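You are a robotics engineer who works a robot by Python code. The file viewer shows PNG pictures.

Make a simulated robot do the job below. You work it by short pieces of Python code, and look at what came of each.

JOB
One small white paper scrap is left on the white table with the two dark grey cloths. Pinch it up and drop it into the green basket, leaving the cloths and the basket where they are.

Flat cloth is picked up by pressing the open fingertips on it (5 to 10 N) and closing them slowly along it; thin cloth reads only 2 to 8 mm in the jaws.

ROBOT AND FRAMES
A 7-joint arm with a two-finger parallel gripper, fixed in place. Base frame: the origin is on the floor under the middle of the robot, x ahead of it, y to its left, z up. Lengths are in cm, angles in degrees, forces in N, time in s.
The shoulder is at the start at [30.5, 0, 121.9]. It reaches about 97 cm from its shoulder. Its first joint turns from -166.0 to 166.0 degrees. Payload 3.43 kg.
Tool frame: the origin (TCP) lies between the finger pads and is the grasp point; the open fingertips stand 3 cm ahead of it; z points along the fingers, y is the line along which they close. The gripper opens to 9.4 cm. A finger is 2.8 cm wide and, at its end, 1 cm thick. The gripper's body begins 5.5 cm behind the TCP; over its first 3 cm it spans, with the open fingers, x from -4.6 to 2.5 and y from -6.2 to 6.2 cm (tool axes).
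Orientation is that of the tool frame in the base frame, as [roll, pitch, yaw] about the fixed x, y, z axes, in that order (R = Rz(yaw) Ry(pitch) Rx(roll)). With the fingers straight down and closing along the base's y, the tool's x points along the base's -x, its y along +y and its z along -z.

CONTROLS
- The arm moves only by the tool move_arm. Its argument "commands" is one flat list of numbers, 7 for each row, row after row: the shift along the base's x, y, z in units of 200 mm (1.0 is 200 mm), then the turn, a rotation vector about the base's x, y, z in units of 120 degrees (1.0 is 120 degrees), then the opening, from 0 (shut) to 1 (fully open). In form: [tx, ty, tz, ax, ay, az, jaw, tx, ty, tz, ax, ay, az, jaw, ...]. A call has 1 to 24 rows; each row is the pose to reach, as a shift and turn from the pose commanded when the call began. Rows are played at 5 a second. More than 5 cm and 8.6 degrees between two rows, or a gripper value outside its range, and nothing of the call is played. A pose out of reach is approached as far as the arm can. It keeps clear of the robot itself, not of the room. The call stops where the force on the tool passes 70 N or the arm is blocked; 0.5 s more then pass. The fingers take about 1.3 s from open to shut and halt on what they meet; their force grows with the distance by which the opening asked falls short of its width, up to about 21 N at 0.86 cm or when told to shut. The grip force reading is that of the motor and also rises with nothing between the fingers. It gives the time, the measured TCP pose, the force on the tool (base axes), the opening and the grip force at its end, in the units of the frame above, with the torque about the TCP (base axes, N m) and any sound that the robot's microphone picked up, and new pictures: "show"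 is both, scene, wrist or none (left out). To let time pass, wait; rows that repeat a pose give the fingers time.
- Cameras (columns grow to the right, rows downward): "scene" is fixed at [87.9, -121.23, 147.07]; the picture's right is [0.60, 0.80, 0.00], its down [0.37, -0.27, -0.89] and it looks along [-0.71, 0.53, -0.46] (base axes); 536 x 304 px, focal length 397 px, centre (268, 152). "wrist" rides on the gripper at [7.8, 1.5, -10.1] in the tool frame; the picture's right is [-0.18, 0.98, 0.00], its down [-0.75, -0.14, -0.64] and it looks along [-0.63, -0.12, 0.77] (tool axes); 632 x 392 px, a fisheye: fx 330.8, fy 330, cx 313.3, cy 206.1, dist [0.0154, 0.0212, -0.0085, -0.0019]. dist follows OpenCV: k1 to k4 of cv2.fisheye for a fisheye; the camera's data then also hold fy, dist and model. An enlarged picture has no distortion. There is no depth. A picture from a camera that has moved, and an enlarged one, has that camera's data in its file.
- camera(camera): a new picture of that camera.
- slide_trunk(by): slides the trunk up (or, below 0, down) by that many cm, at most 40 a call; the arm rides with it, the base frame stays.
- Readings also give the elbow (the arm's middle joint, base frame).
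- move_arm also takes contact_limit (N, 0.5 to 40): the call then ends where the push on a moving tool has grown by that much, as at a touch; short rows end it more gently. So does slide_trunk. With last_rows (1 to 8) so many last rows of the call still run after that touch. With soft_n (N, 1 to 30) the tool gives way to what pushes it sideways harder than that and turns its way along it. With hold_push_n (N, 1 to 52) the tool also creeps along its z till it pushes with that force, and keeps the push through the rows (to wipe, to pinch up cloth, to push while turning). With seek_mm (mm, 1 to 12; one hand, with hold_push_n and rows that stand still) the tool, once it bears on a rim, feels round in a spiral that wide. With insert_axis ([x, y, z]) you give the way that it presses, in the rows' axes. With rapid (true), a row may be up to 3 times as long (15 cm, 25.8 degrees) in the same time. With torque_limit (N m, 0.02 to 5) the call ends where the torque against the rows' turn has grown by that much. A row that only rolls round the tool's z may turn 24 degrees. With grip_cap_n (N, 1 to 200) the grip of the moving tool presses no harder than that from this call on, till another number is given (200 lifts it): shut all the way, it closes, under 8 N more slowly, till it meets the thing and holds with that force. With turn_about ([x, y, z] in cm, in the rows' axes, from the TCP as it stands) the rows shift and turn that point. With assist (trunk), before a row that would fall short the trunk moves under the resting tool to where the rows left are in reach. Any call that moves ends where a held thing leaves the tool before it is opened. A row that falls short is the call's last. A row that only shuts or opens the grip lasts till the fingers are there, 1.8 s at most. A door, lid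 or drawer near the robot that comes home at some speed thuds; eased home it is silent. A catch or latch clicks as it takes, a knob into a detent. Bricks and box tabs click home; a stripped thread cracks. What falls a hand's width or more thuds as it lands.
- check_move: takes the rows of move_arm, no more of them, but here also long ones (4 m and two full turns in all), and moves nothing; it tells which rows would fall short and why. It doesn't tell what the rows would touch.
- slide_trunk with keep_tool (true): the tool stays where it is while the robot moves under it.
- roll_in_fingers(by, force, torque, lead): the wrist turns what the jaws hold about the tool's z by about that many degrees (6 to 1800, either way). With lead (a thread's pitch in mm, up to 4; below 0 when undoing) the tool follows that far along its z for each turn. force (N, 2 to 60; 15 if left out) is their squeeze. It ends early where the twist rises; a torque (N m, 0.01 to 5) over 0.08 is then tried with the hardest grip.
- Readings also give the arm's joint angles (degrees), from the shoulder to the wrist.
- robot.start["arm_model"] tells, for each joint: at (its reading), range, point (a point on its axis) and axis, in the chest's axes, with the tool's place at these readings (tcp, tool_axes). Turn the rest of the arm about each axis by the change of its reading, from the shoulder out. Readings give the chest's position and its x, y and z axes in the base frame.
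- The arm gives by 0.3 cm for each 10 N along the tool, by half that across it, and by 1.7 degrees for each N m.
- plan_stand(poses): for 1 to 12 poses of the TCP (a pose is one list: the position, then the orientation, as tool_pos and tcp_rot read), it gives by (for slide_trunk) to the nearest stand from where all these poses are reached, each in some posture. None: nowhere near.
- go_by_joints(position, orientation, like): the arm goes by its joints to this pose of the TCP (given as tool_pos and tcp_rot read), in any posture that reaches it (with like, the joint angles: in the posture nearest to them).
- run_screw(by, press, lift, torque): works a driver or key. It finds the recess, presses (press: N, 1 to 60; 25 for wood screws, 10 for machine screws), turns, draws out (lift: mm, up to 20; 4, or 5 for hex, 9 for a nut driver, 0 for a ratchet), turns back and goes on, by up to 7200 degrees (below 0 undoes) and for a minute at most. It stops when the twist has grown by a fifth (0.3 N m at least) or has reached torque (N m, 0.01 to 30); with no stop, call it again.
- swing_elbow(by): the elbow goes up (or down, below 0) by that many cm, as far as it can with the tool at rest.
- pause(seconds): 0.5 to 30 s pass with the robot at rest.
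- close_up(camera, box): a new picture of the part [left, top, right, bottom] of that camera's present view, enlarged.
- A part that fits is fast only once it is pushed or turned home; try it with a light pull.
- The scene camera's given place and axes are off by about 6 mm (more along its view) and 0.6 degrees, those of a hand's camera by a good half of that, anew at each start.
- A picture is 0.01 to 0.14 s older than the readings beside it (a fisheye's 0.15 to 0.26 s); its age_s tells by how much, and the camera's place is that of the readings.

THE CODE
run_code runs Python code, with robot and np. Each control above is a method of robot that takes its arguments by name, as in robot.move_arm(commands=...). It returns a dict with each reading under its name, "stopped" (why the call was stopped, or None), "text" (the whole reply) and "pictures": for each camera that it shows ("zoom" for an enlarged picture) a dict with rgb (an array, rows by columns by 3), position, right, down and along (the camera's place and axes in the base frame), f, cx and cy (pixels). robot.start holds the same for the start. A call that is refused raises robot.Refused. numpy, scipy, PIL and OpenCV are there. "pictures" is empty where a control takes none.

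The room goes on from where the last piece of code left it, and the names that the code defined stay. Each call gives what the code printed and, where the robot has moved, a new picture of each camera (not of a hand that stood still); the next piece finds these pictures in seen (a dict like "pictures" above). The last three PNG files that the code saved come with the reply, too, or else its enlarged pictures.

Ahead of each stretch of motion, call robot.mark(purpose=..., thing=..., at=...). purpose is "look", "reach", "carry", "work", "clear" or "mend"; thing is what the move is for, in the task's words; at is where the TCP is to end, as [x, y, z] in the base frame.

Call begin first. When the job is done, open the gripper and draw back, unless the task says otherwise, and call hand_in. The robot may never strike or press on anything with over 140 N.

Request:
begin()

```text
The code runs in /workdir/runs/start0.
t: 0.0
tool_pos: [4.7, -42.34, 126.27]
tcp_rot: [179.9, -0.1, -179.9]
ft_force: [-0.3, 0.4, 0.3]
torque: [-0.04, 0.0, -0.04]
width: 9.4
finger_force: 0.0
joint angles: [73.5, 106.0, 68.1, 98.7, 69.8, 108.2, 1.4]
elbow: [37.81, -37.75, 134.33]
trunk travel left (down, up): [-33.4, 15.6]
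chest position: [30.62, -0.2, 121.8]
chest axes: [[1.0, 0.0, -0.0009], [0.0, 1.0, 0.0009], [0.0009, -0.0009, 1.0]]
at 0 s; pictures: scene, wrist
```

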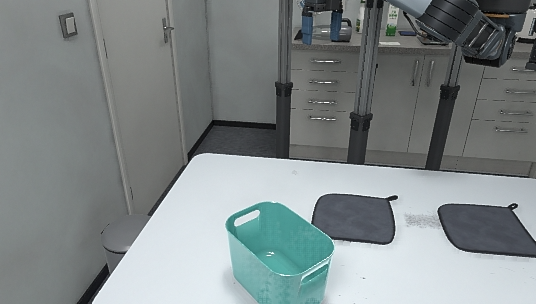

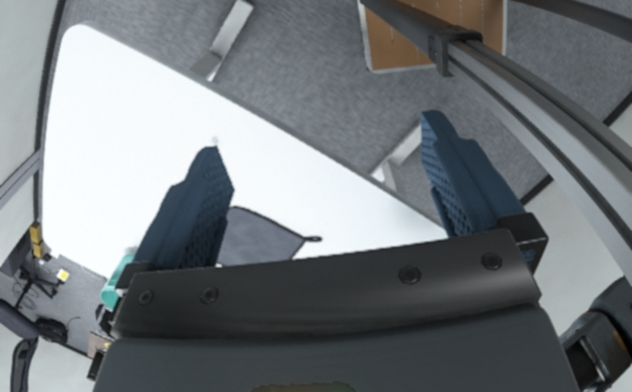

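```python
from PIL import Image
import cv2
print(robot.start.keys())
print(robot.start['arm_model'])
for k,v in robot.start['pictures'].items():
    print(k,{a:b for a,b in v.items() if a!='rgb'})
r=robot.close_up(camera='scene',box=[240,145,360,213])
z1=r['pictures']['zoom']; print(r['text']); print({a:b for a,b in z1.items() if a!='rgb'})
Image.fromarray(z1['rgb']).save('a.png')
r=robot.close_up(camera='wrist',box=[165,110,265,172])
z2=r['pictures']['zoom']; print({a:b for a,b in z2.items() if a!='rgb'})
Image.fromarray(z2['rgb']).save('b.png')
r=robot.close_up(camera='scene',box=[200,130,536,304])
z3=r['pictures']['zoom']
Image.fromarray(z3['rgb']).save('c.png')
```

```text
dict_keys(['stopped', 'text', 't', 'tool_pos', 'tcp_rot', 'ft_force', 'torque', 'width', 'finger_force', 'joint angles', 'elbow', 'trunk travel left (down, up)', 'chest position', 'chest axes', 'pictures', 'arm_model'])
{'at': [73.46, 106.03, 68.06, 98.71, 69.83, 108.24, 1.36], 'range': [[-164.0, 164.0], [-84.0, 124.0], [-147.0, 147.0], [2.0, 147.0], [-164.0, 164.0], [-115.0, 115.0], [-172.0, 172.0]], 'point': [[-0.12, 0.11, 10.11], [-0.11, 0.1, 0.11], [3.19, -11.03, 3.46], [7.31, -37.64, 12.68], [-3.03, -41.56, 17.53], [-26.1, -42.13, 25.11], [-26.1, -42.14, 18.11]], 'axis': [[0.0009, -0.0009, -1.0], [-0.9586, -0.2847, -0.0007], [0.2734, -0.9211, 0.2772], [-0.2843, -0.3527, -0.8915], [-0.9497, -0.0235, 0.3122], [0.025, -0.9997, 0.0007], [0.0009, -0.0007, -1.0]], 'slides': [False, False, False, False, False, False, False], 'tcp': [-26.08, -42.15, 4.61], 'tool_axes': [[-1.0, -0.0012, -0.0009], [-0.0012, 1.0, -0.0007], [0.0009, -0.0007, -1.0]]}
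scene {'position': array([  87.9 , -121.23,  147.07]), 'right': array([0.5953, 0.8035, 0.    ]), 'down': array([ 0.3694, -0.2737, -0.888 ]), 'along': array([-0.7135,  0.5287, -0.4598]), 'f': 397.1, 'cx': 268.0, 'cy': 152.0, 'age_s': 0.025}
wrist {'position': array([ -3.22, -40.95, 136.2 ]), 'right': array([1.825e-01, 9.832e-01, 6.000e-04]), 'down': array([ 0.7538, -0.1403,  0.642 ]), 'along': array([ 0.6313, -0.1168, -0.7667]), 'f': 330.8, 'cx': 313.3, 'cy': 206.1, 'fy': 330.0, 'dist': array([ 0.0154,  0.0212, -0.0085, -0.0019]), 'model': 'fisheye', 'age_s': 0.228}
4.47 times; it has an f, cx and cy of its own
{'position': array([  87.9 , -121.23,  147.07]), 'right': array([0.5953, 0.8035, 0.    ]), 'down': array([ 0.3694, -0.2737, -0.888 ]), 'along': array([-0.7135,  0.5287, -0.4598]), 'f': 1773.9, 'cx': 125.1, 'cy': 31.4, 'age_s': 0.025}
{'position': array([ -3.22, -40.95, 136.2 ]), 'right': array([1.825e-01, 9.832e-01, 6.000e-04]), 'down': array([ 0.7538, -0.1403,  0.642 ]), 'along': array([ 0.6313, -0.1168, -0.7667]), 'f': 1830.0, 'cx': 901.6, 'cy': 704.6, 'age_s': 0.228}
at 0 s; pictures: a.png, b.png, c.png
```

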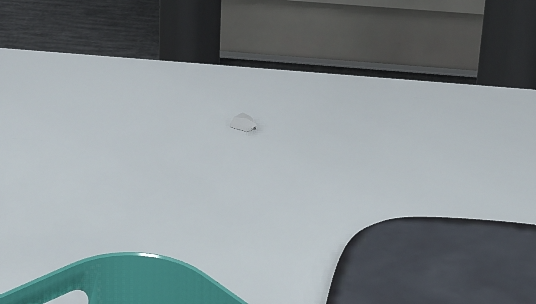

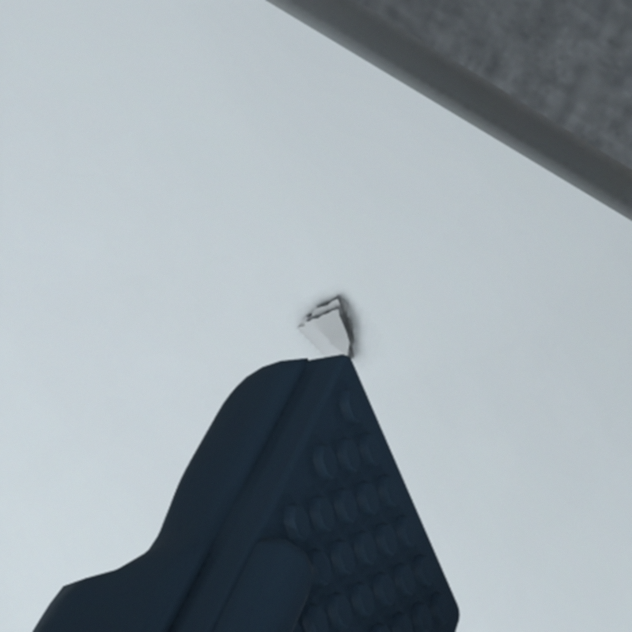

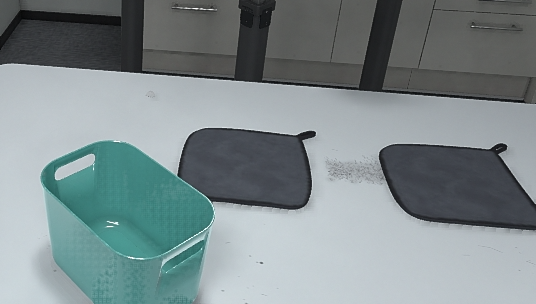

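```python
def ray(c,u,v):
    if c.get('model')=='fisheye':
        K=np.array([[c['f'],0,c['cx']],[0,c['fy'],c['cy']],[0,0,1.]])
        p=cv2.fisheye.undistortPoints(np.array([[[u,v]]],float),K,np.array(c['dist'],float))[0,0]
        x,y=p
    else:
        x=(u-c['cx'])/c['f']; y=(v-c['cy'])/c['f']
    d=np.array(c['along'])+x*np.array(c['right'])+y*np.array(c['down'])
    return np.array(c['position'],float), d/np.linalg.norm(d)
def tri(*rays):
    A=np.zeros((3,3));b=np.zeros(3)
    for o,d in rays:
        M=np.eye(3)-np.outer(d,d);A+=M;b+=M@o
    p=np.linalg.solve(A,b)
    return p,[round(float(np.linalg.norm((np.eye(3)-np.outer(d,d))@(p-o))),2) for o,d in rays]
def onz(r,z):
    o,d=r; return o+d*(z-o[2])/d[2]
def proj(c,p):
    q=np.array(p,float)-c['position']
    x,y,z=q@c['right'],q@c['down'],q@c['along']
    if c.get('model')=='fisheye':
        K=np.array([[c['f'],0,c['cx']],[0,c['fy'],c['cy']],[0,0,1.]])
        return cv2.fisheye.distortPoints(np.array([[[x/z,y/z]]]),K,np.array(c['dist'],float))[0,0]
    return np.array([c['cx']+c['f']*x/z,c['cy']+c['f']*y/z])
print(tri(ray(z1,244,124),ray(z2,328,326)))
S0=robot.start['pictures']['scene'];W0=robot.start['pictures']['wrist']
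print('loop',tri(ray(z3,312,133),ray(W0,319,239)))
r=robot.close_up(camera='scene',box=[275,160,315,184]); z4=r['pictures']['zoom']; print(r['text'])
Image.fromarray(z4['rgb']).save('a.png')
r=robot.close_up(camera='scene',box=[210,190,350,304]); z5=r['pictures']['zoom']; print(r['text'])
Image.fromarray(z5['rgb']).save('b.png')
r=robot.close_up(camera='wrist',box=[40,10,400,300]); z6=r['pictures']['zoom']; print(r['text'])
Image.fromarray(z6['rgb']).save('c.png')
```

```text
(array([ 17.21131584, -60.06261004,  92.47863929]), [0.17, 0.17])
loop (array([ 41.08430907, -47.90122459,  92.55419608]), [0.2, 0.2])
12.67 times; it has an f, cx and cy of its own
2.67 times; it has an f, cx and cy of its own
1.24 times; it has an f, cx and cy of its own
at 0 s; pictures: a.png, b.png, c.png
```

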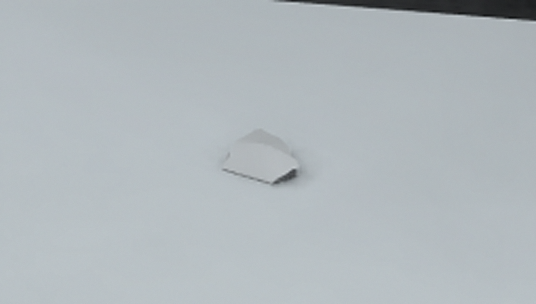

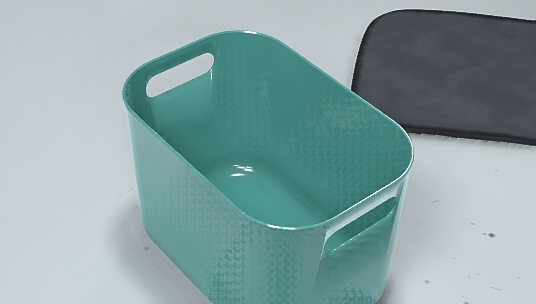

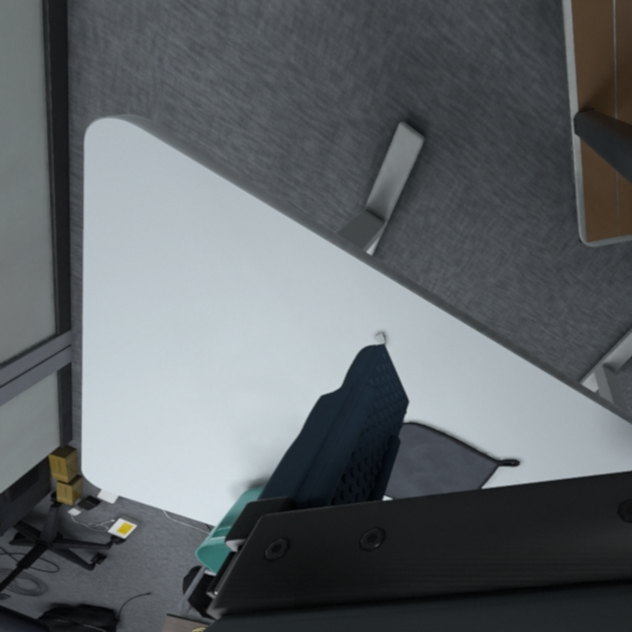

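```python
np.set_printoptions(precision=2,suppress=True)
for p in [(222,168),(273,183),(299,172),(296,160),(260,128),(236,142)]:
    print('scene',p,onz(ray(z4,*p),92.2),onz(ray(z4,*p),92.8))
for p in [(299,326),(341,296),(353,335),(350,356),(338,310)]:
    print('wrist',p,onz(ray(z2,*p),92.2),onz(ray(z2,*p),92.8))
rim=[(123,95),(135,70),(180,48),(225,32),(260,34),(330,77),(400,128),(414,155),(400,180),(350,210),(300,228),(255,222),(190,165)]
for h in (102,104,106,108):
    P=np.array([onz(ray(z5,*p),h) for p in rim])
    rect=cv2.minAreaRect(P[:,:2].astype(np.float32)); print(h,rect)
for p in [(145,230),(160,255),(205,298),(385,290)]:
    print('base',onz(ray(z5,*p),92.2))
for h in (102,104,106,108):
    print('w',h,[onz(ray(z6,*p),h) for p in [(197,553),(205,568),(250,490)]])
r=robot.close_up(camera='wrist',box=[90,235,160,315]); z7=r['pictures']['zoom']
Image.fromarray(z7['rgb']).save('a.png')
r=robot.close_up(camera='wrist',box=[185,115,245,175]); z8=r['pictures']['zoom']
Image.fromarray(z8['rgb']).save('b.png')
from scipy.spatial.transform import Rotation as Rot
R0=Rot.from_euler('xyz',robot.start['tcp_rot'],degrees=True).as_matrix()
for t in ([1.4,-4.7,3],[-1.4,-4.7,3],[0,-4.7,3],[0,4.7,3],[1.4,4.7,3],[-1.4,4.7,3]):
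    print(t,proj(W0,np.array(robot.start['tool_pos'])+R0@t))
```

```text
scene (222, 168) [ 16.66 -60.52  92.2 ] [ 17.44 -61.18  92.8 ]
scene (273, 183) [ 17.8  -60.05  92.2 ] [ 18.56 -60.72  92.8 ]
scene (299, 172) [ 17.77 -59.3   92.2 ] [ 18.54 -59.98  92.8 ]
scene (296, 160) [ 17.35 -59.02  92.2 ] [ 18.12 -59.7   92.8 ]
scene (260, 128) [ 15.83 -58.76  92.2 ] [ 16.61 -59.44  92.8 ]
scene (236, 142) [ 15.98 -59.57  92.2 ] [ 16.77 -60.24  92.8 ]
wrist (299, 326) [ 17.09 -61.08  92.2 ] [ 16.81 -60.8   92.8 ]
wrist (341, 296) [ 16.46 -59.64  92.2 ] [ 16.19 -59.39  92.8 ]
wrist (353, 335) [ 17.61 -59.76  92.2 ] [ 17.32 -59.5   92.8 ]
wrist (350, 356) [ 18.19 -60.07  92.2 ] [ 17.9  -59.81  92.8 ]
wrist (338, 310) [ 16.83 -59.87  92.2 ] [ 16.56 -59.62  92.8 ]
102 ((44.293052673339844, -86.72367095947266), (19.555233001708984, 12.95085620880127), 0.6073626279830933)
104 ((46.228126525878906, -88.2549057006836), (18.687458038330078, 12.37615966796875), 0.6073294281959534)
106 ((48.1632080078125, -89.7861328125), (17.819686889648438, 11.8014497756958), 0.6073626279830933)
108 ((50.0982780456543, -91.31737518310547), (16.951915740966797, 11.226754188537598), 0.6073257327079773)
base [ 39.61 -93.4   92.2 ]
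base [ 42.19 -93.82  92.2 ]
base [ 47.04 -93.47  92.2 ]
base [ 53.55 -83.58  92.2 ]
w 102 [array([ 41.57, -96.4 , 102.  ]), array([ 45.52, -97.94, 102.  ]), array([ 30.07, -80.38, 102.  ])]
w 104 [array([ 38.95, -93.16, 104.  ]), array([ 42.67, -94.6 , 104.  ]), array([ 28.12, -78.07, 104.  ])]
w 106 [array([ 36.33, -89.92, 106.  ]), array([ 39.82, -91.27, 106.  ]), array([ 26.18, -75.76, 106.  ])]
w 108 [array([ 33.71, -86.67, 108.  ]), array([ 36.97, -87.94, 108.  ]), array([ 24.23, -73.46, 108.  ])]
[1.4, -4.7, 3] [209.85 151.65]
[-1.4, -4.7, 3] [229.23 197.75]
[0, -4.7, 3] [219.83 175.73]
[0, 4.7, 3] [415.89 145.04]
[1.4, 4.7, 3] [415.31 117.7 ]
[-1.4, 4.7, 3] [416.04 169.94]
at 0 s; pictures: a.png, b.png
```

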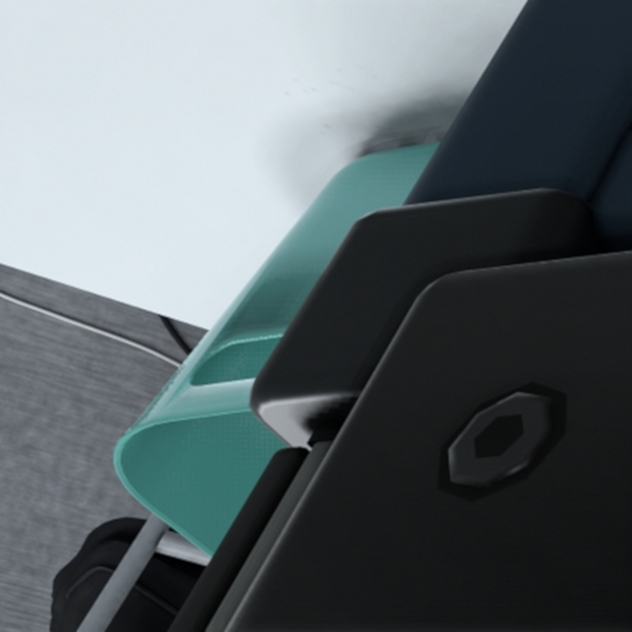

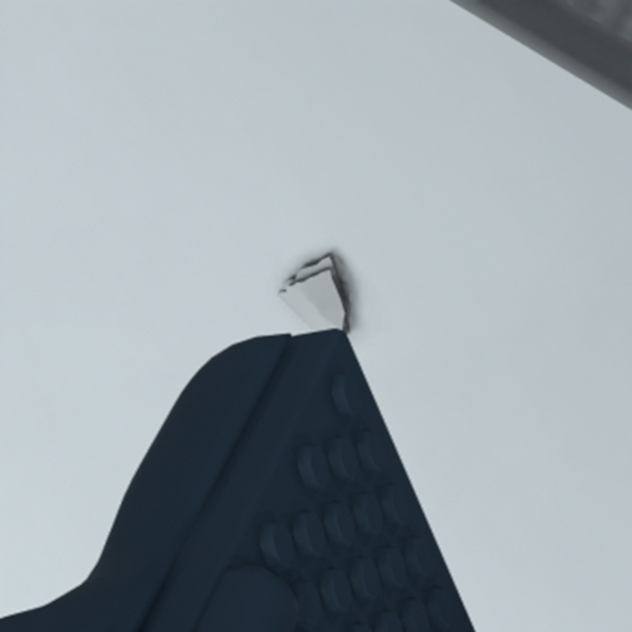

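```python
def rows_path(p0,pts,j0,j1,rot=(0,0,0),step=3.5,n=None):
    # smooth Bezier path from p0 by control points pts, eased
    P=np.array([p0]+list(pts),float)
    def bez(t):
        Q=P.copy()
        while len(Q)>1: Q=Q[:-1]*(1-t)+Q[1:]*t
        return Q[0]
    T=np.linspace(0,1,200);C=np.array([bez(t) for t in T])
    s=np.r_[0,np.cumsum(np.linalg.norm(np.diff(C,axis=0),axis=1))]
    if n is None: n=max(2,int(np.ceil(1.5*s[-1]/step)))
    out=[]
    for i in range(1,n+1):
        u=i/n;e=3*u*u-2*u**3
        q=np.array([np.interp(e*s[-1],s,C[:,k]) for k in range(3)])
        out+=list((q-P[0])/20)+list(np.array(rot)*e/120)+[j0+(j1-j0)*e]
    return [float(x) for x in out]
p0=np.array(robot.start['tool_pos'])
print(robot.plan_stand(poses=[[17.2,-60.1,95.2,180,0,180],[46,-88,108,180,0,180],[46,-88,116,180,0,180]])['text'])
tgt=np.array([17.1,-60.1,101.5])
cm=rows_path(p0,[[16,-58.5,116],tgt],1,0.45,step=4.3)
print(len(cm)//7)
chk=robot.check_move(commands=cm);print(chk['text'])
chk2=robot.check_move(commands=[*((tgt-p0)/20),0,0,0,.45,*((np.array([17.1,-60.1,95])-p0)/20),0,0,0,.45,*((np.array([25,-68,114])-p0)/20),0,0,0,0,*((np.array([46,-88,114])-p0)/20),0,0,0,0,*((np.array([46,-88,104])-p0)/20),0,0,0,0]);print(chk2['text'])
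```

```text
by: None
12
every row is in reach
would fall short: row 4, 5 (row 4: the arm is stretched; short by 18.1 cm and 0.0 degrees; no clear posture reaches the last pose from here; with assist the robot looks for a place from which the rows are in reach)
at 0 s; pictures: scene, wrist
```

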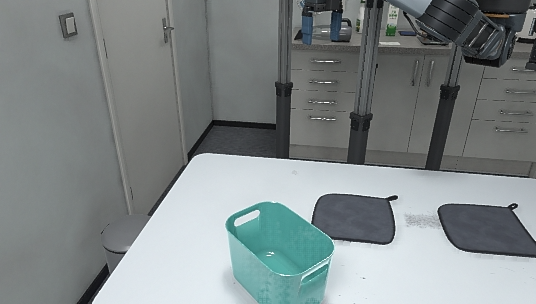

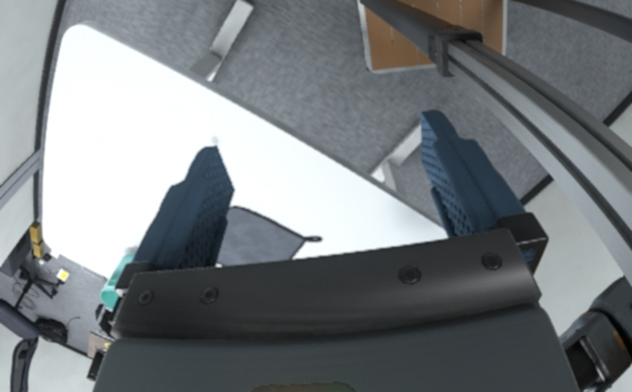

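```python
def Rtool(yaw,tilt=0):
    # yaw: turn about base z from the start; tilt: fingers lean outward (towards the tool's x)
    Rz=Rot.from_euler('z',180+yaw,degrees=True)*Rot.from_euler('x',180,degrees=True)
    return Rz*Rot.from_euler('y',tilt,degrees=True)
Rs=Rot.from_euler('xyz',robot.start['tcp_rot'],degrees=True)
def row(p,R,j,pa,Ra): return [float(x) for x in [*((np.array(p)-pa)/20),*((R*Ra.inv()).as_rotvec(degrees=True)/120),j]]
for tilt in (30,35,40,45,50):
    R=Rtool(100,tilt); zt=R.as_matrix()[:,2]
    tcp=np.array([46.2,-88.2,104.5])-2.7*zt
    cmx=row(tgt,Rtool(110),.45,p0,Rs)+row([17.1,-60.1,95],Rtool(110),.45,p0,Rs)+row([22,-65,110],Rtool(108,10),0,p0,Rs)+row(tcp+[-3,4,6],R,0,p0,Rs)+row(tcp,R,0,p0,Rs)
    print(tilt,zt,tcp,robot.check_move(commands=cmx)['text'],'|',robot.plan_stand(poses=[[*tcp,*R.as_euler('xyz',degrees=True)]])['text'])
```

```text
30 [ 0.09 -0.49 -0.87] [ 45.97 -86.87 106.84] would fall short: row 5 (row 5: the arm is stretched; short by 2.7 cm and 0.0 degrees; no clear posture reaches the last pose from here; it does with the tool turned by [-30.0, -5.0, 0.0] degrees about the base axes; with assist the robot looks for a place from which the rows are in reach) | by: None
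35 [ 0.1  -0.56 -0.82] [ 45.93 -86.67 106.71] every row is in reach | by: None
40 [ 0.11 -0.63 -0.77] [ 45.9  -86.49 106.57] every row is in reach | by: None
45 [ 0.12 -0.7  -0.71] [ 45.87 -86.32 106.41] every row is in reach | by: None
50 [ 0.13 -0.75 -0.64] [ 45.84 -86.16 106.24] every row is in reach | by: 0.0
at 0 s; pictures: scene, wrist
```

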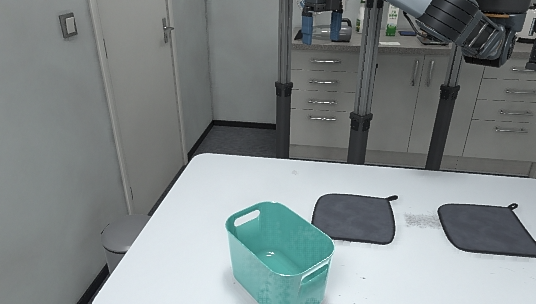

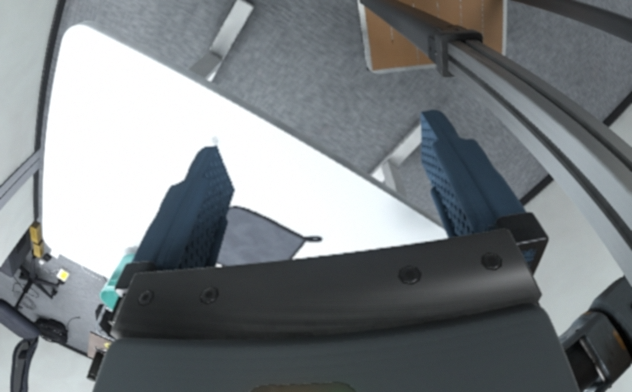

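```python
from scipy.spatial.transform import Slerp
def prof(n,ramp=3):
    v=np.array([min(1,(i+.7)/ramp,(n-i-.3)/ramp) for i in range(n)]);return np.cumsum(v)/v.sum()
def path(pa,Ra,pts,Rb,j0,j1,n,ramp=3,rotf=None):
    P=np.array([pa]+list(pts),float)
    def bez(t):
        Q=P.copy()
        while len(Q)>1: Q=Q[:-1]*(1-t)+Q[1:]*t
        return Q[0]
    C=np.array([bez(t) for t in np.linspace(0,1,300)])
    s=np.r_[0,np.cumsum(np.linalg.norm(np.diff(C,axis=0),axis=1))]
    sl=Slerp([0,1],Rot.concatenate([Ra,Rb]));out=[];poses=[]
    for e in np.clip(prof(n,ramp),0,1):
        q=np.array([np.interp(e*s[-1],s,C[:,k]) for k in range(3)])
        R=sl(rotf(e) if rotf else e)
        out+=row(q,R,j0+(j1-j0)*e,P[0],Ra);poses.append((q,R))
    prev=(P[0],Ra);md=ma=0
    for q,R in poses:
        md=max(md,np.linalg.norm(q-prev[0]));ma=max(ma,np.degrees((R*prev[1].inv()).magnitude()));prev=(q,R)
    print('rows',n,'max step',round(md,2),round(ma,2))
    return out,poses
tgt=np.array([17.1,-60.1,100.5])
cm,_=path(p0,Rs,[[16,-58.5,114],tgt],Rtool(110),1,0.45,16)
c=robot.check_move(commands=cm);print(c['text'])
if 'every row' in c['text']:
    robot.mark(purpose='reach',thing='white paper scrap',at=[17.1,-60.1,100.5])
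    r=robot.move_arm(commands=cm,show='both');print(r['text'])
```

```text
rows 16 max step 2.59 8.2
every row is in reach
t: 4.4
tool_pos: [16.86, -59.88, 100.68]
tcp_rot: [180.0, 0.3, -70.0]
ft_force: [-0.7, 0.2, -0.4]
torque: [0.0, 0.01, 0.0]
width: 4.2
finger_force: 0.1
joint angles: [63.5, 93.2, 94.4, 84.8, 86.1, 85.9, -78.0]
elbow: [44.73, -37.82, 123.66]
joints allow a turn about the tool's z of: [250.0, -90.0]
trunk travel left (down, up): [-33.4, 15.6]
chest position: [30.6, -0.07, 121.47]
chest axes: [[1.0, 0.0, -0.0011], [0.0, 1.0, 0.001], [0.0011, -0.001, 1.0]]
at 4 s; pictures: scene, wrist
```

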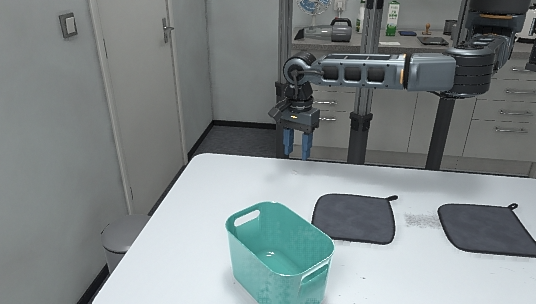

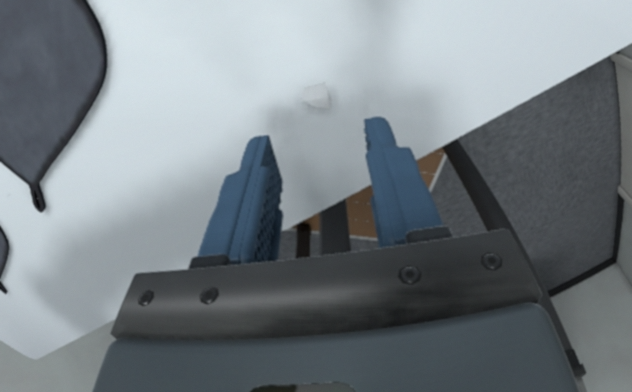

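```python
W1=seen['wrist'];print({a:b for a,b in W1.items() if a!='rgb'})
cur=r
r=robot.close_up(camera='wrist',box=[285,65,350,130]); z9=r['pictures']['zoom'];print({a:b for a,b in z9.items() if a!='rgb'})
Image.fromarray(z9['rgb']).save('a.png')
r=robot.close_up(camera='wrist',box=[220,50,420,250]); z10=r['pictures']['zoom'];print({a:b for a,b in z10.items() if a!='rgb'})
Image.fromarray(z10['rgb']).save('b.png')
r=robot.close_up(camera='scene',box=[252,130,340,180]); z11=r['pictures']['zoom']
Image.fromarray(z11['rgb']).save('c.png')
pc=np.array(cur['tool_pos']);Rc=Rot.from_euler('xyz',cur['tcp_rot'],degrees=True)
for t in ([1.4,-2.1,3],[-1.4,-2.1,3],[0,-2.1,3],[0,2.1,3],[1.4,2.1,3],[-1.4,2.1,3]):
    print(t,proj(z10,pc+Rc.apply(t)),proj(z11,pc+Rc.apply(t)))
print(tri(ray(W1,317,96),ray(z4,262,158),ray(z2,328,326)))
print(tri(ray(W1,317,96),ray(z4,262,158)))
print(tri(ray(W1,317,96),ray(z2,328,326)))
print('loop',tri(ray(W1,41,208),ray(W0,320,239)),tri(ray(W1,41,208),ray(z3,314,133)))
```

```text
{'position': array([ 18.21, -67.76, 110.7 ]), 'right': array([-0.99, -0.16,  0.  ]), 'down': array([-0.12,  0.75,  0.65]), 'along': array([-0.11,  0.64, -0.76]), 'f': 330.8, 'cx': 313.3, 'cy': 206.1, 'fy': 330.0, 'dist': array([ 0.02,  0.02, -0.01, -0.  ]), 'model': 'fisheye', 'age_s': 0.229}
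{'position': array([ 18.21, -67.76, 110.7 ]), 'right': array([-0.99, -0.16,  0.  ]), 'down': array([-0.12,  0.75,  0.65]), 'along': array([-0.11,  0.64, -0.76]), 'f': 2357.6, 'cx': 283.7, 'cy': 1129.5, 'age_s': 0.229}
{'position': array([ 18.21, -67.76, 110.7 ]), 'right': array([-0.99, -0.16,  0.  ]), 'down': array([-0.12,  0.75,  0.65]), 'along': array([-0.11,  0.64, -0.76]), 'f': 940.6, 'cx': 293.1, 'cy': 499.0, 'age_s': 0.229}
[1.4, -2.1, 3] [142.   300.04] [283.78 177.88]
[-1.4, -2.1, 3] [188.16 443.84] [315.37 152.22]
[0, -2.1, 3] [166.41 376.08] [299.73 164.92]
[0, 2.1, 3] [423.49 334.37] [216.68 140.27]
[1.4, 2.1, 3] [414.49 253.04] [200.23 152.73]
[-1.4, 2.1, 3] [431.47 406.57] [232.82 128.04]
(array([ 17.06, -60.3 ,  92.39]), [0.56, 0.45, 0.11])
(array([ 17.01, -60.34,  92.39]), [0.5, 0.5])
(array([ 17.  , -60.51,  92.1 ]), [0.31, 0.31])
loop (array([ 41.  , -47.85,  92.21]), [0.19, 0.19]) (array([ 41.14, -47.4 ,  92.13]), [0.34, 0.34])
at 4 s; pictures: a.png, b.png, c.png
```

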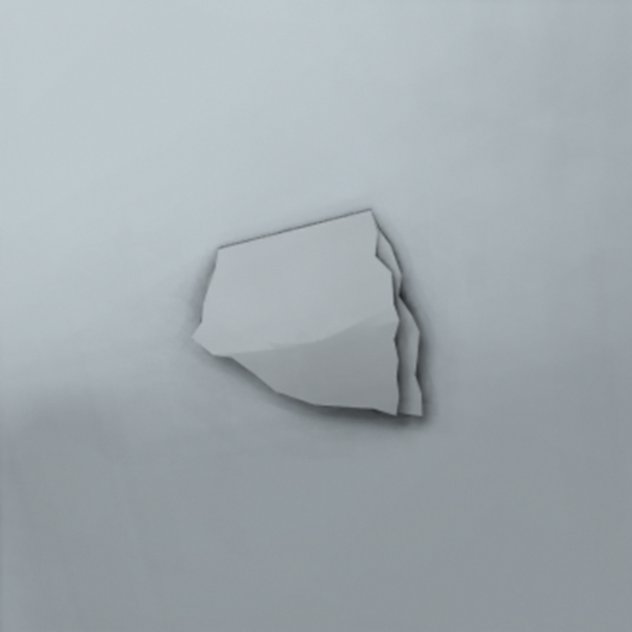

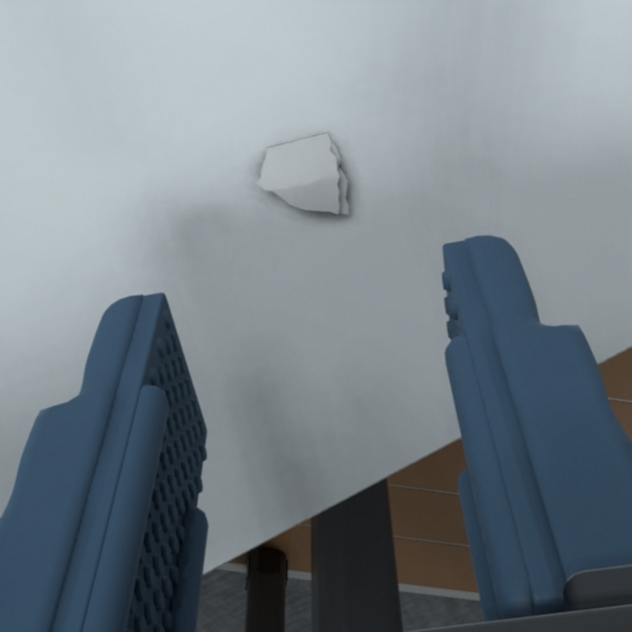

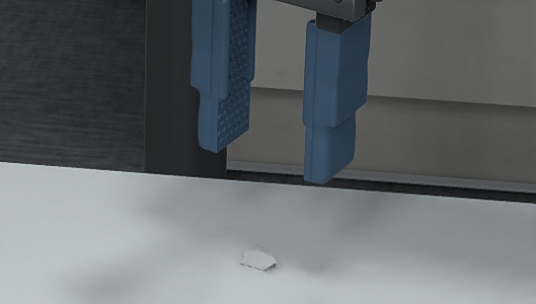

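```python
np.set_printoptions(precision=3,suppress=True)
print(r['text'], {k:v for k,v in r.items() if k not in('pictures','text')})
print('cam expected',pc+Rc.apply([7.8,1.5,-10.1]),W1['position'])
def corr(c,obs):
    # shift the camera so that the known points fall on the seen pixels
    d=np.zeros(3)
    for P,uv in obs:
        o,dr=ray(c,*uv); e=(P-o)-dr*((P-o)@dr); d+=e/len(obs)
    return d
dW=corr(z10,[(pc+Rc.apply([1.4,-2.1,3]),(163,293)),(pc+Rc.apply([1.4,2.1,3]),(443,244))])
dS=corr(z11,[(pc+Rc.apply([1.4,-2.1,3]),(304,182)),(pc+Rc.apply([1.4,2.1,3]),(217,153))])
print(dW,Rc.inv().apply(dW),dS)
def sh(c,d): c=dict(c);c['position']=np.array(c['position'])+d;return c
dWt=Rc.inv().apply(dW)
z9c=sh(z9,dW);z4c=sh(z4,dS);z2c=sh(z2,Rs.apply(dWt))
print('front corner a',tri(ray(z9c,371,210),ray(z4c,222,168)))
print('front corner b',tri(ray(z9c,219,247),ray(z4c,273,183)))
print('peak',tri(ray(z9c,397,414),ray(z4c,260,128)),tri(ray(z9c,397,414),ray(z2c,338,310)))
print('low back',tri(ray(z9c,423,415),ray(z2c,341,296)))
print('tip',tri(ray(z9c,192,338),ray(z4c,299,166)),tri(ray(z9c,192,338),ray(z2c,350,356)))
for zt in (92.0,92.3):
  for p in [(371,210),(219,247),(192,338),(300,402),(423,415),(310,315)]:
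    q=onz(ray(z9c,*p),zt+.2);print(zt,p,q,Rc.inv().apply(q-pc))
```

```text
6.08 times; it has an f, cx and cy of its own {'stopped': None, '6.08 times; it has an f, cx and cy of its own': ''}
cam expected [ 18.136 -67.772 110.739] [ 18.21 -67.76 110.7 ]
[0.342 0.167 0.042] [-0.04  -0.379 -0.041] [-0.555 -0.59   0.059]
front corner a (array([ 16.813, -61.663,  92.797]), [0.04, 0.04])
front corner b (array([ 17.904, -61.183,  92.774]), [0.03, 0.03])
peak (array([ 16.349, -60.242,  93.077]), [0.03, 0.03]) (array([ 16.454, -60.045,  92.887]), [0.14, 0.14])
low back (array([ 16.214, -59.944,  92.594]), [0.15, 0.15])
tip (array([ 18.013, -60.56 ,  93.028]), [0.03, 0.03]) (array([ 18.043, -60.325,  92.565]), [0.03, 0.03])
92.0 (371, 210) [ 16.776 -61.428  92.2  ] [1.471 0.609 8.472]
92.0 (219, 247) [ 17.896 -60.954  92.2  ] [ 1.408 -0.606  8.473]
92.0 (192, 338) [ 18.003 -60.2    92.2  ] [ 0.736 -0.965  8.476]
92.0 (300, 402) [ 17.058 -59.815  92.2  ] [ 0.051 -0.208  8.48 ]
92.0 (423, 415) [ 16.044 -59.87   92.2  ] [-0.244  0.764  8.481]
92.0 (310, 315) [ 17.101 -60.539  92.2  ] [ 0.746 -0.001  8.476]
92.3 (371, 210) [ 16.805 -61.528  92.5  ] [1.573 0.616 8.172]
92.3 (219, 247) [ 17.907 -61.062  92.5  ] [ 1.511 -0.58   8.172]
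92.3 (192, 338) [ 18.012 -60.32   92.5  ] [ 0.85  -0.932  8.176]
92.3 (300, 402) [ 17.082 -59.941  92.5  ] [ 0.176 -0.188  8.179]
92.3 (423, 415) [ 16.084 -59.995  92.5  ] [-0.114  0.768  8.181]
92.3 (310, 315) [ 17.125 -60.653  92.5  ] [0.86  0.016 8.176]
at 4 s; pictures: none, as the robot has not moved
```

```python
dxy=np.array([17.12,-60.70])-pc[:2]
dz=[.5,1.0,1.5,2.0,2.5,3.0,3.5,3.9,4.25,4.5,4.7,4.85,5.0,5.15,5.3,5.45,5.6,5.75,5.9,6.05,6.2]
cm=[]
for i,d in enumerate(dz):
    e=min(1,(i+1)/6)
    cm+=[float(dxy[0]*e/20),float(dxy[1]*e/20),-d/20,0,0,0,0.45-0.07*e]
robot.mark(purpose='reach',thing='white paper scrap',at=[17.1,-60.7,95.5])
r=robot.move_arm(commands=cm,contact_limit=2.5,show='both');print(r['text']);cur=r
z12=robot.close_up(camera='wrist',box=[240,70,400,230])['pictures']['zoom']
Image.fromarray(z12['rgb']).save('a.png')
z13=robot.close_up(camera='scene',box=[252,140,340,190])['pictures']['zoom']
Image.fromarray(z13['rgb']).save('b.png')
```

```text
t: 7.9
tool_pos: [17.13, -60.84, 95.84]
tcp_rot: [-180.0, 0.1, -69.9]
ft_force: [0.0, 0.4, -0.1]
torque: [0.04, -0.02, -0.02]
width: 3.64
finger_force: 0.0
joint angles: [64.4, 89.8, 97.4, 82.2, 89.2, 82.8, -76.6]
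elbow: [44.24, -37.96, 120.69]
joints allow a turn about the tool's z of: [240.0, -90.0]
trunk travel left (down, up): [-33.1, 15.9]
chest position: [30.6, -0.07, 121.47]
chest axes: [[1.0, 0.0, -0.0011], [0.0, 1.0, 0.0011], [0.0011, -0.0011, 1.0]]
stopped in row 14: the force on the tool changed by as much as was asked; the commanded pose now lies on the row's line, as far along as the tool got
at 8 s; pictures: scene, wrist, a.png, b.png
```

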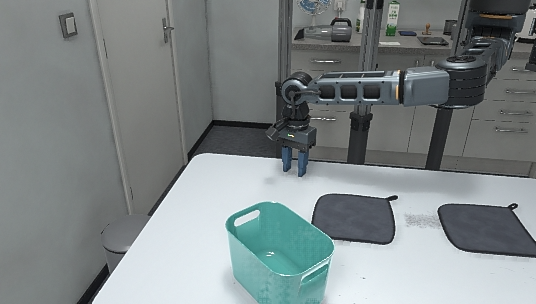

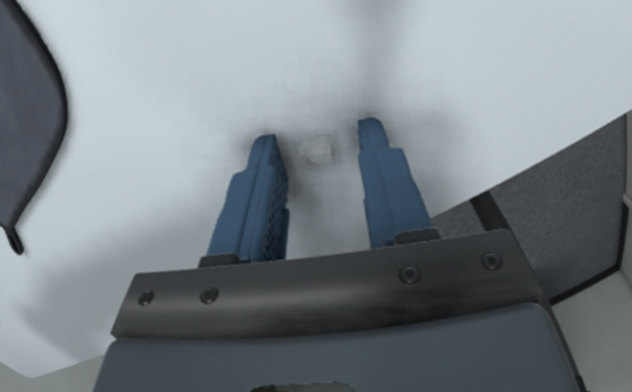

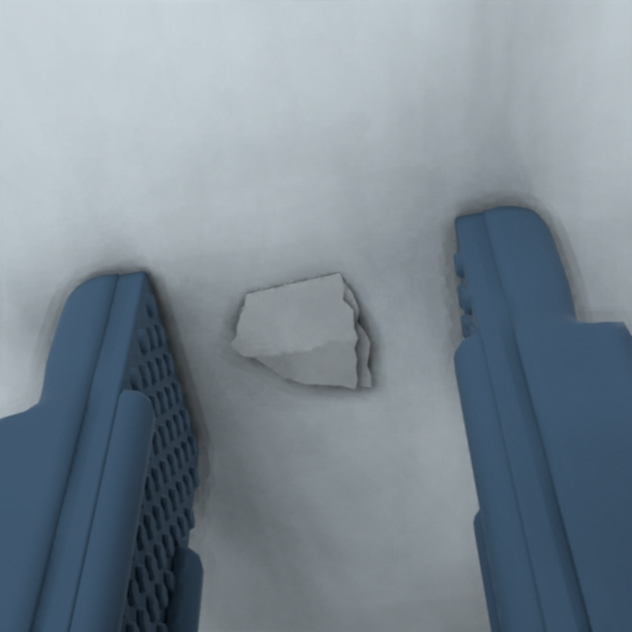

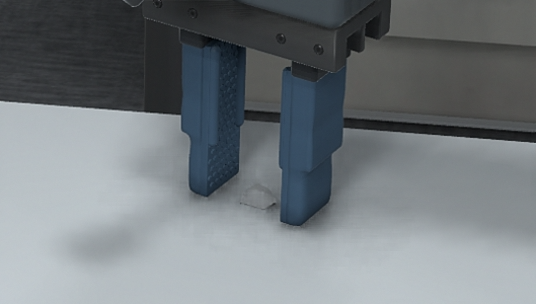

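```python
robot.mark(purpose='reach',thing='white paper scrap',at=[17.1,-60.8,95.8])
r=robot.move_arm(commands=[0,0,0,0,0,0,0],grip_cap_n=7,show='both');print(r['text']);cur=r
z12=robot.close_up(camera='wrist',box=[240,70,400,230])['pictures']['zoom']
Image.fromarray(z12['rgb']).save('a.png')
z13=robot.close_up(camera='scene',box=[252,140,340,190])['pictures']['zoom']
Image.fromarray(z13['rgb']).save('b.png')
```

```text
t: 10.0
tool_pos: [17.16, -60.96, 95.91]
tcp_rot: [179.9, 0.2, -69.9]
ft_force: [-0.5, 0.1, 0.7]
mean force: [0.02, -0.05, 0.47]
torque: [0.02, 0.02, -0.01]
width: 1.62
finger_force: 6.1
joint angles: [64.3, 89.8, 97.3, 82.2, 89.1, 82.8, -76.4]
elbow: [44.58, -37.9, 121.03]
joints allow a turn about the tool's z of: [240.0, -90.0]
trunk travel left (down, up): [-33.1, 15.9]
chest position: [30.6, -0.07, 121.47]
chest axes: [[1.0, 0.0, -0.0011], [0.0, 1.0, 0.0011], [0.0011, -0.0011, 1.0]]
at 10 s; pictures: scene, wrist, a.png, b.png
```

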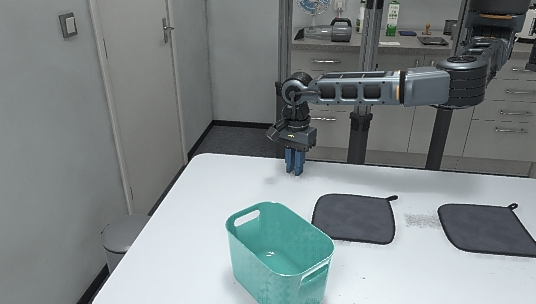

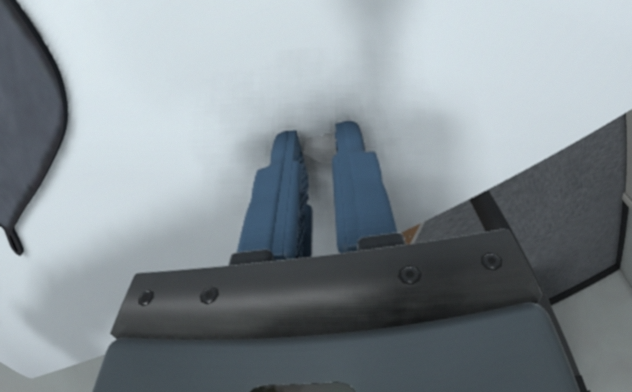

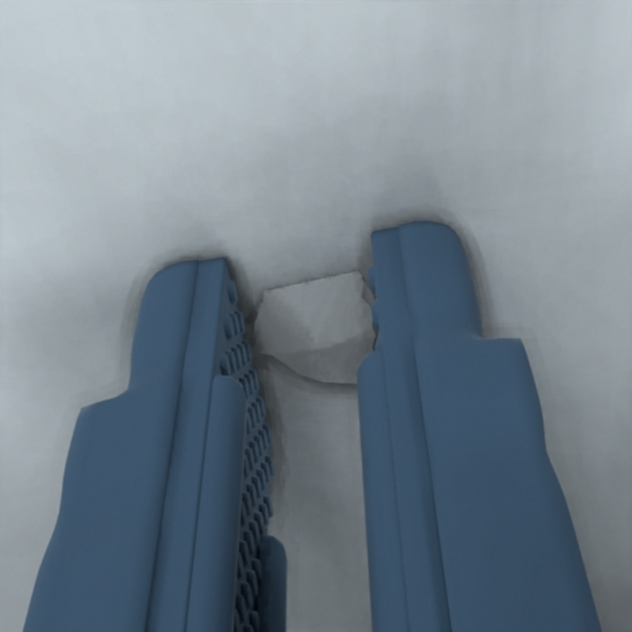

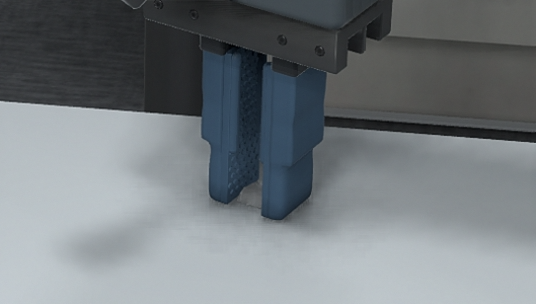

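```python
pa=np.array(cur['tool_pos']);Ra=Rot.from_euler('xyz',cur['tcp_rot'],degrees=True)
Rb=Rtool(100,45);zt=Rb.as_matrix()[:,2]
pre=np.array([45.2,-87.5,109.5])-2.8*zt;print(pre)
cm,poses=path(pa,Ra,[[17.2,-61,112],[33,-73,117],pre],Rb,0,0,18,ramp=4,rotf=lambda e:float(np.clip((e-.08)/.92,0,1)))
for q,R in poses: print(q,q+R.apply([0,0,3]))
c=robot.check_move(commands=cm);print(c['text'])
if 'every row' in c['text']:
    robot.mark(purpose='carry',thing='white paper scrap',at=[float(x) for x in pre])
    r=robot.move_arm(commands=cm,show='both');print(r['text']);cur=r
    z14=robot.close_up(camera='wrist',box=[240,70,400,230])['pictures']['zoom']
    Image.fromarray(z14['rgb']).save('a.png')
    z15=robot.close_up(camera='scene',box=[170,140,400,304])['pictures']['zoom']
    Image.fromarray(z15['rgb']).save('b.png')
```

```text
[ 44.856 -85.55  111.48 ]
rows 18 max step 3.25 3.49
[ 17.168 -60.967  96.479] [ 17.16  -60.959  93.479]
[ 17.245 -61.026  97.857] [ 17.237 -61.018  94.857]
[ 17.545 -61.258 100.016] [ 17.543 -61.271  97.016]
[ 18.332 -61.869 102.848] [ 18.372 -62.042  99.853]
[ 19.659 -62.913 105.618] [ 19.742 -63.259 102.64 ]
[ 21.401 -64.304 107.976] [ 21.525 -64.822 105.024]
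[ 23.444 -65.963 109.879] [ 23.606 -66.651 106.963]
[ 25.678 -67.811 111.342] [ 25.876 -68.668 108.473]
[ 28.025 -69.789 112.407] [ 28.254 -70.812 109.596]
[ 30.426 -71.858 113.121] [ 30.686 -73.044 110.378]
[ 32.846 -73.989 113.522] [ 33.132 -75.335 110.856]
[ 35.256 -76.166 113.642] [ 35.565 -77.666 111.062]
[ 37.636 -78.374 113.503] [ 37.965 -80.024 111.019]
[ 39.969 -80.605 113.121] [ 40.314 -82.399 110.742]
[ 42.071 -82.681 112.563] [ 42.428 -84.603 110.287]
[ 43.563 -84.199 112.034] [ 43.927 -86.211 109.839]
[ 44.483 -85.156 111.65 ] [ 44.85  -87.223 109.507]
[ 44.856 -85.55  111.48 ] [ 45.225 -87.639 109.359]
every row is in reach
t: 12.1
tool_pos: [24.15, -66.25, 110.05]
tcp_rot: [178.9, -14.4, -73.0]
ft_force: [-0.4, 0.7, -0.6]
torque: [0.01, 0.04, 0.01]
width: 0.07
finger_force: 0.0
joint angles: [58.2, 101.5, 91.8, 82.7, 91.4, 83.5, -68.4]
elbow: [48.24, -35.34, 129.59]
joints allow a turn about the tool's z of: [240.0, -100.0]
trunk travel left (down, up): [-33.1, 15.9]
chest position: [30.61, -0.06, 121.47]
chest axes: [[1.0, 0.0002, -0.0012], [-0.0002, 1.0, 0.001], [0.0012, -0.001, 1.0]]
heard: thud
stopped in row 9: the held thing left the tool; the commanded pose is now the measured one
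at 12 s; pictures: scene, wrist, a.png, b.png
```

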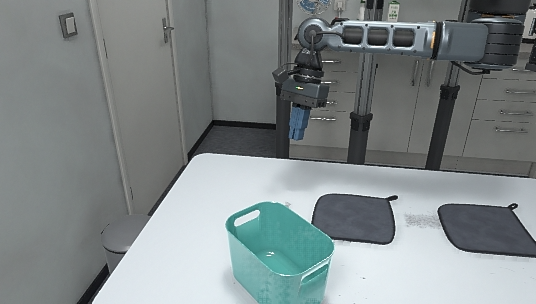

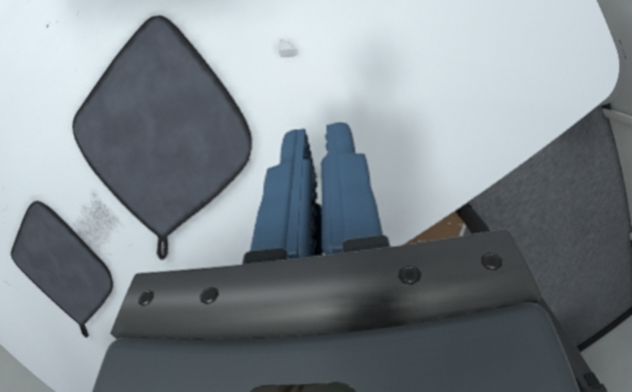

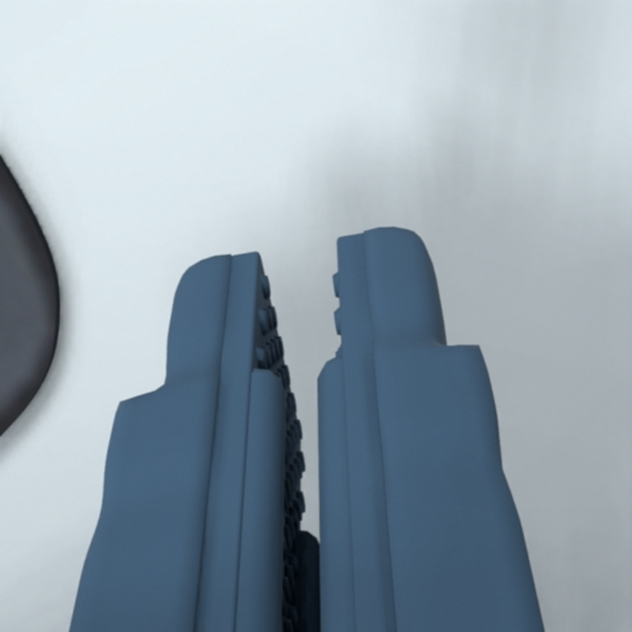

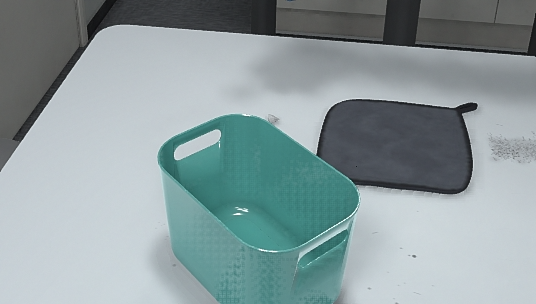

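```python
W2=seen['wrist']
z16=robot.close_up(camera='wrist',box=[262,22,314,74])['pictures']['zoom']
Image.fromarray(z16['rgb']).save('a.png')
z17=robot.close_up(camera='scene',box=[268,193,308,217])['pictures']['zoom']
Image.fromarray(z17['rgb']).save('b.png')
z18=robot.close_up(camera='wrist',box=[180,0,400,160])['pictures']['zoom']
Image.fromarray(z18['rgb']).save('c.png')
pc=np.array(cur['tool_pos']);Rc=Rot.from_euler('xyz',cur['tcp_rot'],degrees=True)
W2c=sh(W2,Rc.apply(dWt))
print(onz(ray(W2c,288,48),93.0), tri(ray(W2c,288,48),ray(sh(z15,dS),273,119)))
```

```text
[ 27.659 -71.757  93.   ] (array([ 27.654, -71.771,  92.959]), [0.02, 0.02])
at 12 s; pictures: a.png, b.png, c.png
```

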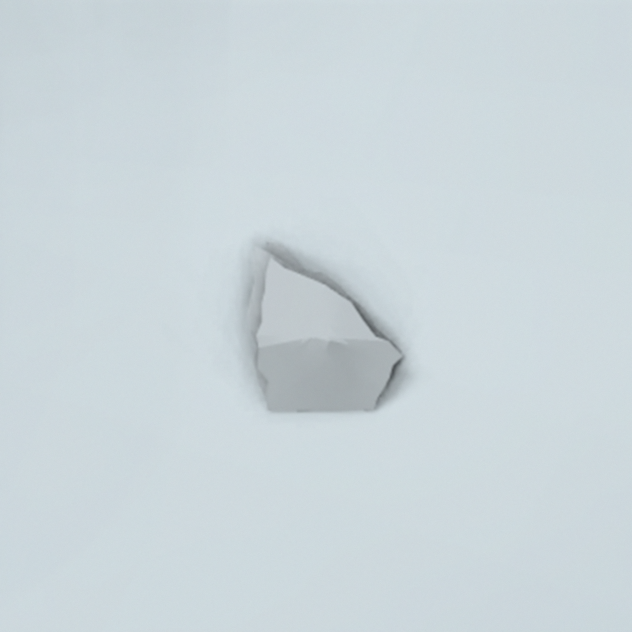

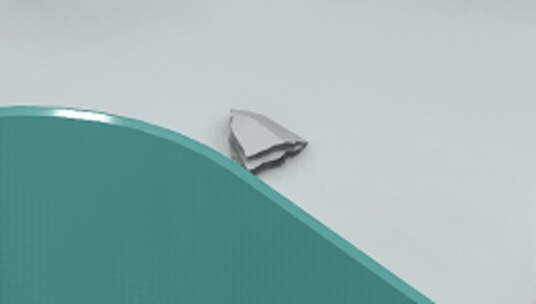

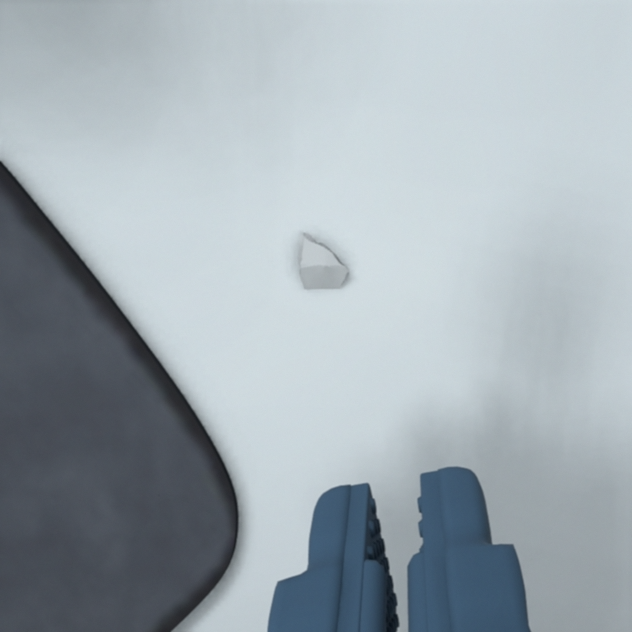

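```python
z16c=sh(z16,Rc.apply(dWt));z17c=sh(z17,dS)
V={}
for n,a,b in [('P5top',(271,257),(246,156)),('P5bot',(258,243),(252,171)),('P1',(268,411),(307,143)),('P3',(404,357),(231,110)),('ridgeL',(257,345),(277,142))]:
    V[n],e=tri(ray(z16c,*a),ray(z17c,*b));print(n,V[n],e)
for n,a,z in [('P2',(374,410),92.85),('P4',(350,299),93.2),('P6',(249,320),92.85),('P6b',(254,365),92.85)]:
    V[n]=onz(ray(z16c,*a),z);print(n,V[n])
Image.fromarray(z17['rgb'][70:210,190:350]).resize((960,840),Image.BICUBIC).save('a.png')
def stretch(im):
    g=im.astype(float);lo,hi=np.percentile(g,0.2),np.percentile(g,99.8);return np.clip((g-lo)/(hi-lo)*255,0,255).astype(np.uint8)
Image.fromarray(stretch(z16['rgb'][200:460,200:460])).resize((900,900),Image.BICUBIC).save('b.png')
Image.fromarray(stretch(z4['rgb'][100:210,200:330])).resize((910,770),Image.BICUBIC).save('c.png')
```

```text
P5top [ 28.158 -72.469  93.225] [0.13, 0.13]
P5bot [ 28.363 -72.552  93.037] [0.08, 0.08]
P1 [ 28.13  -70.976  92.887] [0.13, 0.13]
P3 [ 26.674 -71.663  93.098] [0.11, 0.11]
ridgeL [ 28.204 -71.672  93.242] [0.21, 0.21]
P2 [ 27.042 -71.019  92.85 ]
P4 [ 27.366 -72.066  93.2  ]
P6 [ 28.486 -71.745  92.85 ]
P6b [ 28.401 -71.311  92.85 ]
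at 12 s; pictures: a.png, b.png, c.png
```

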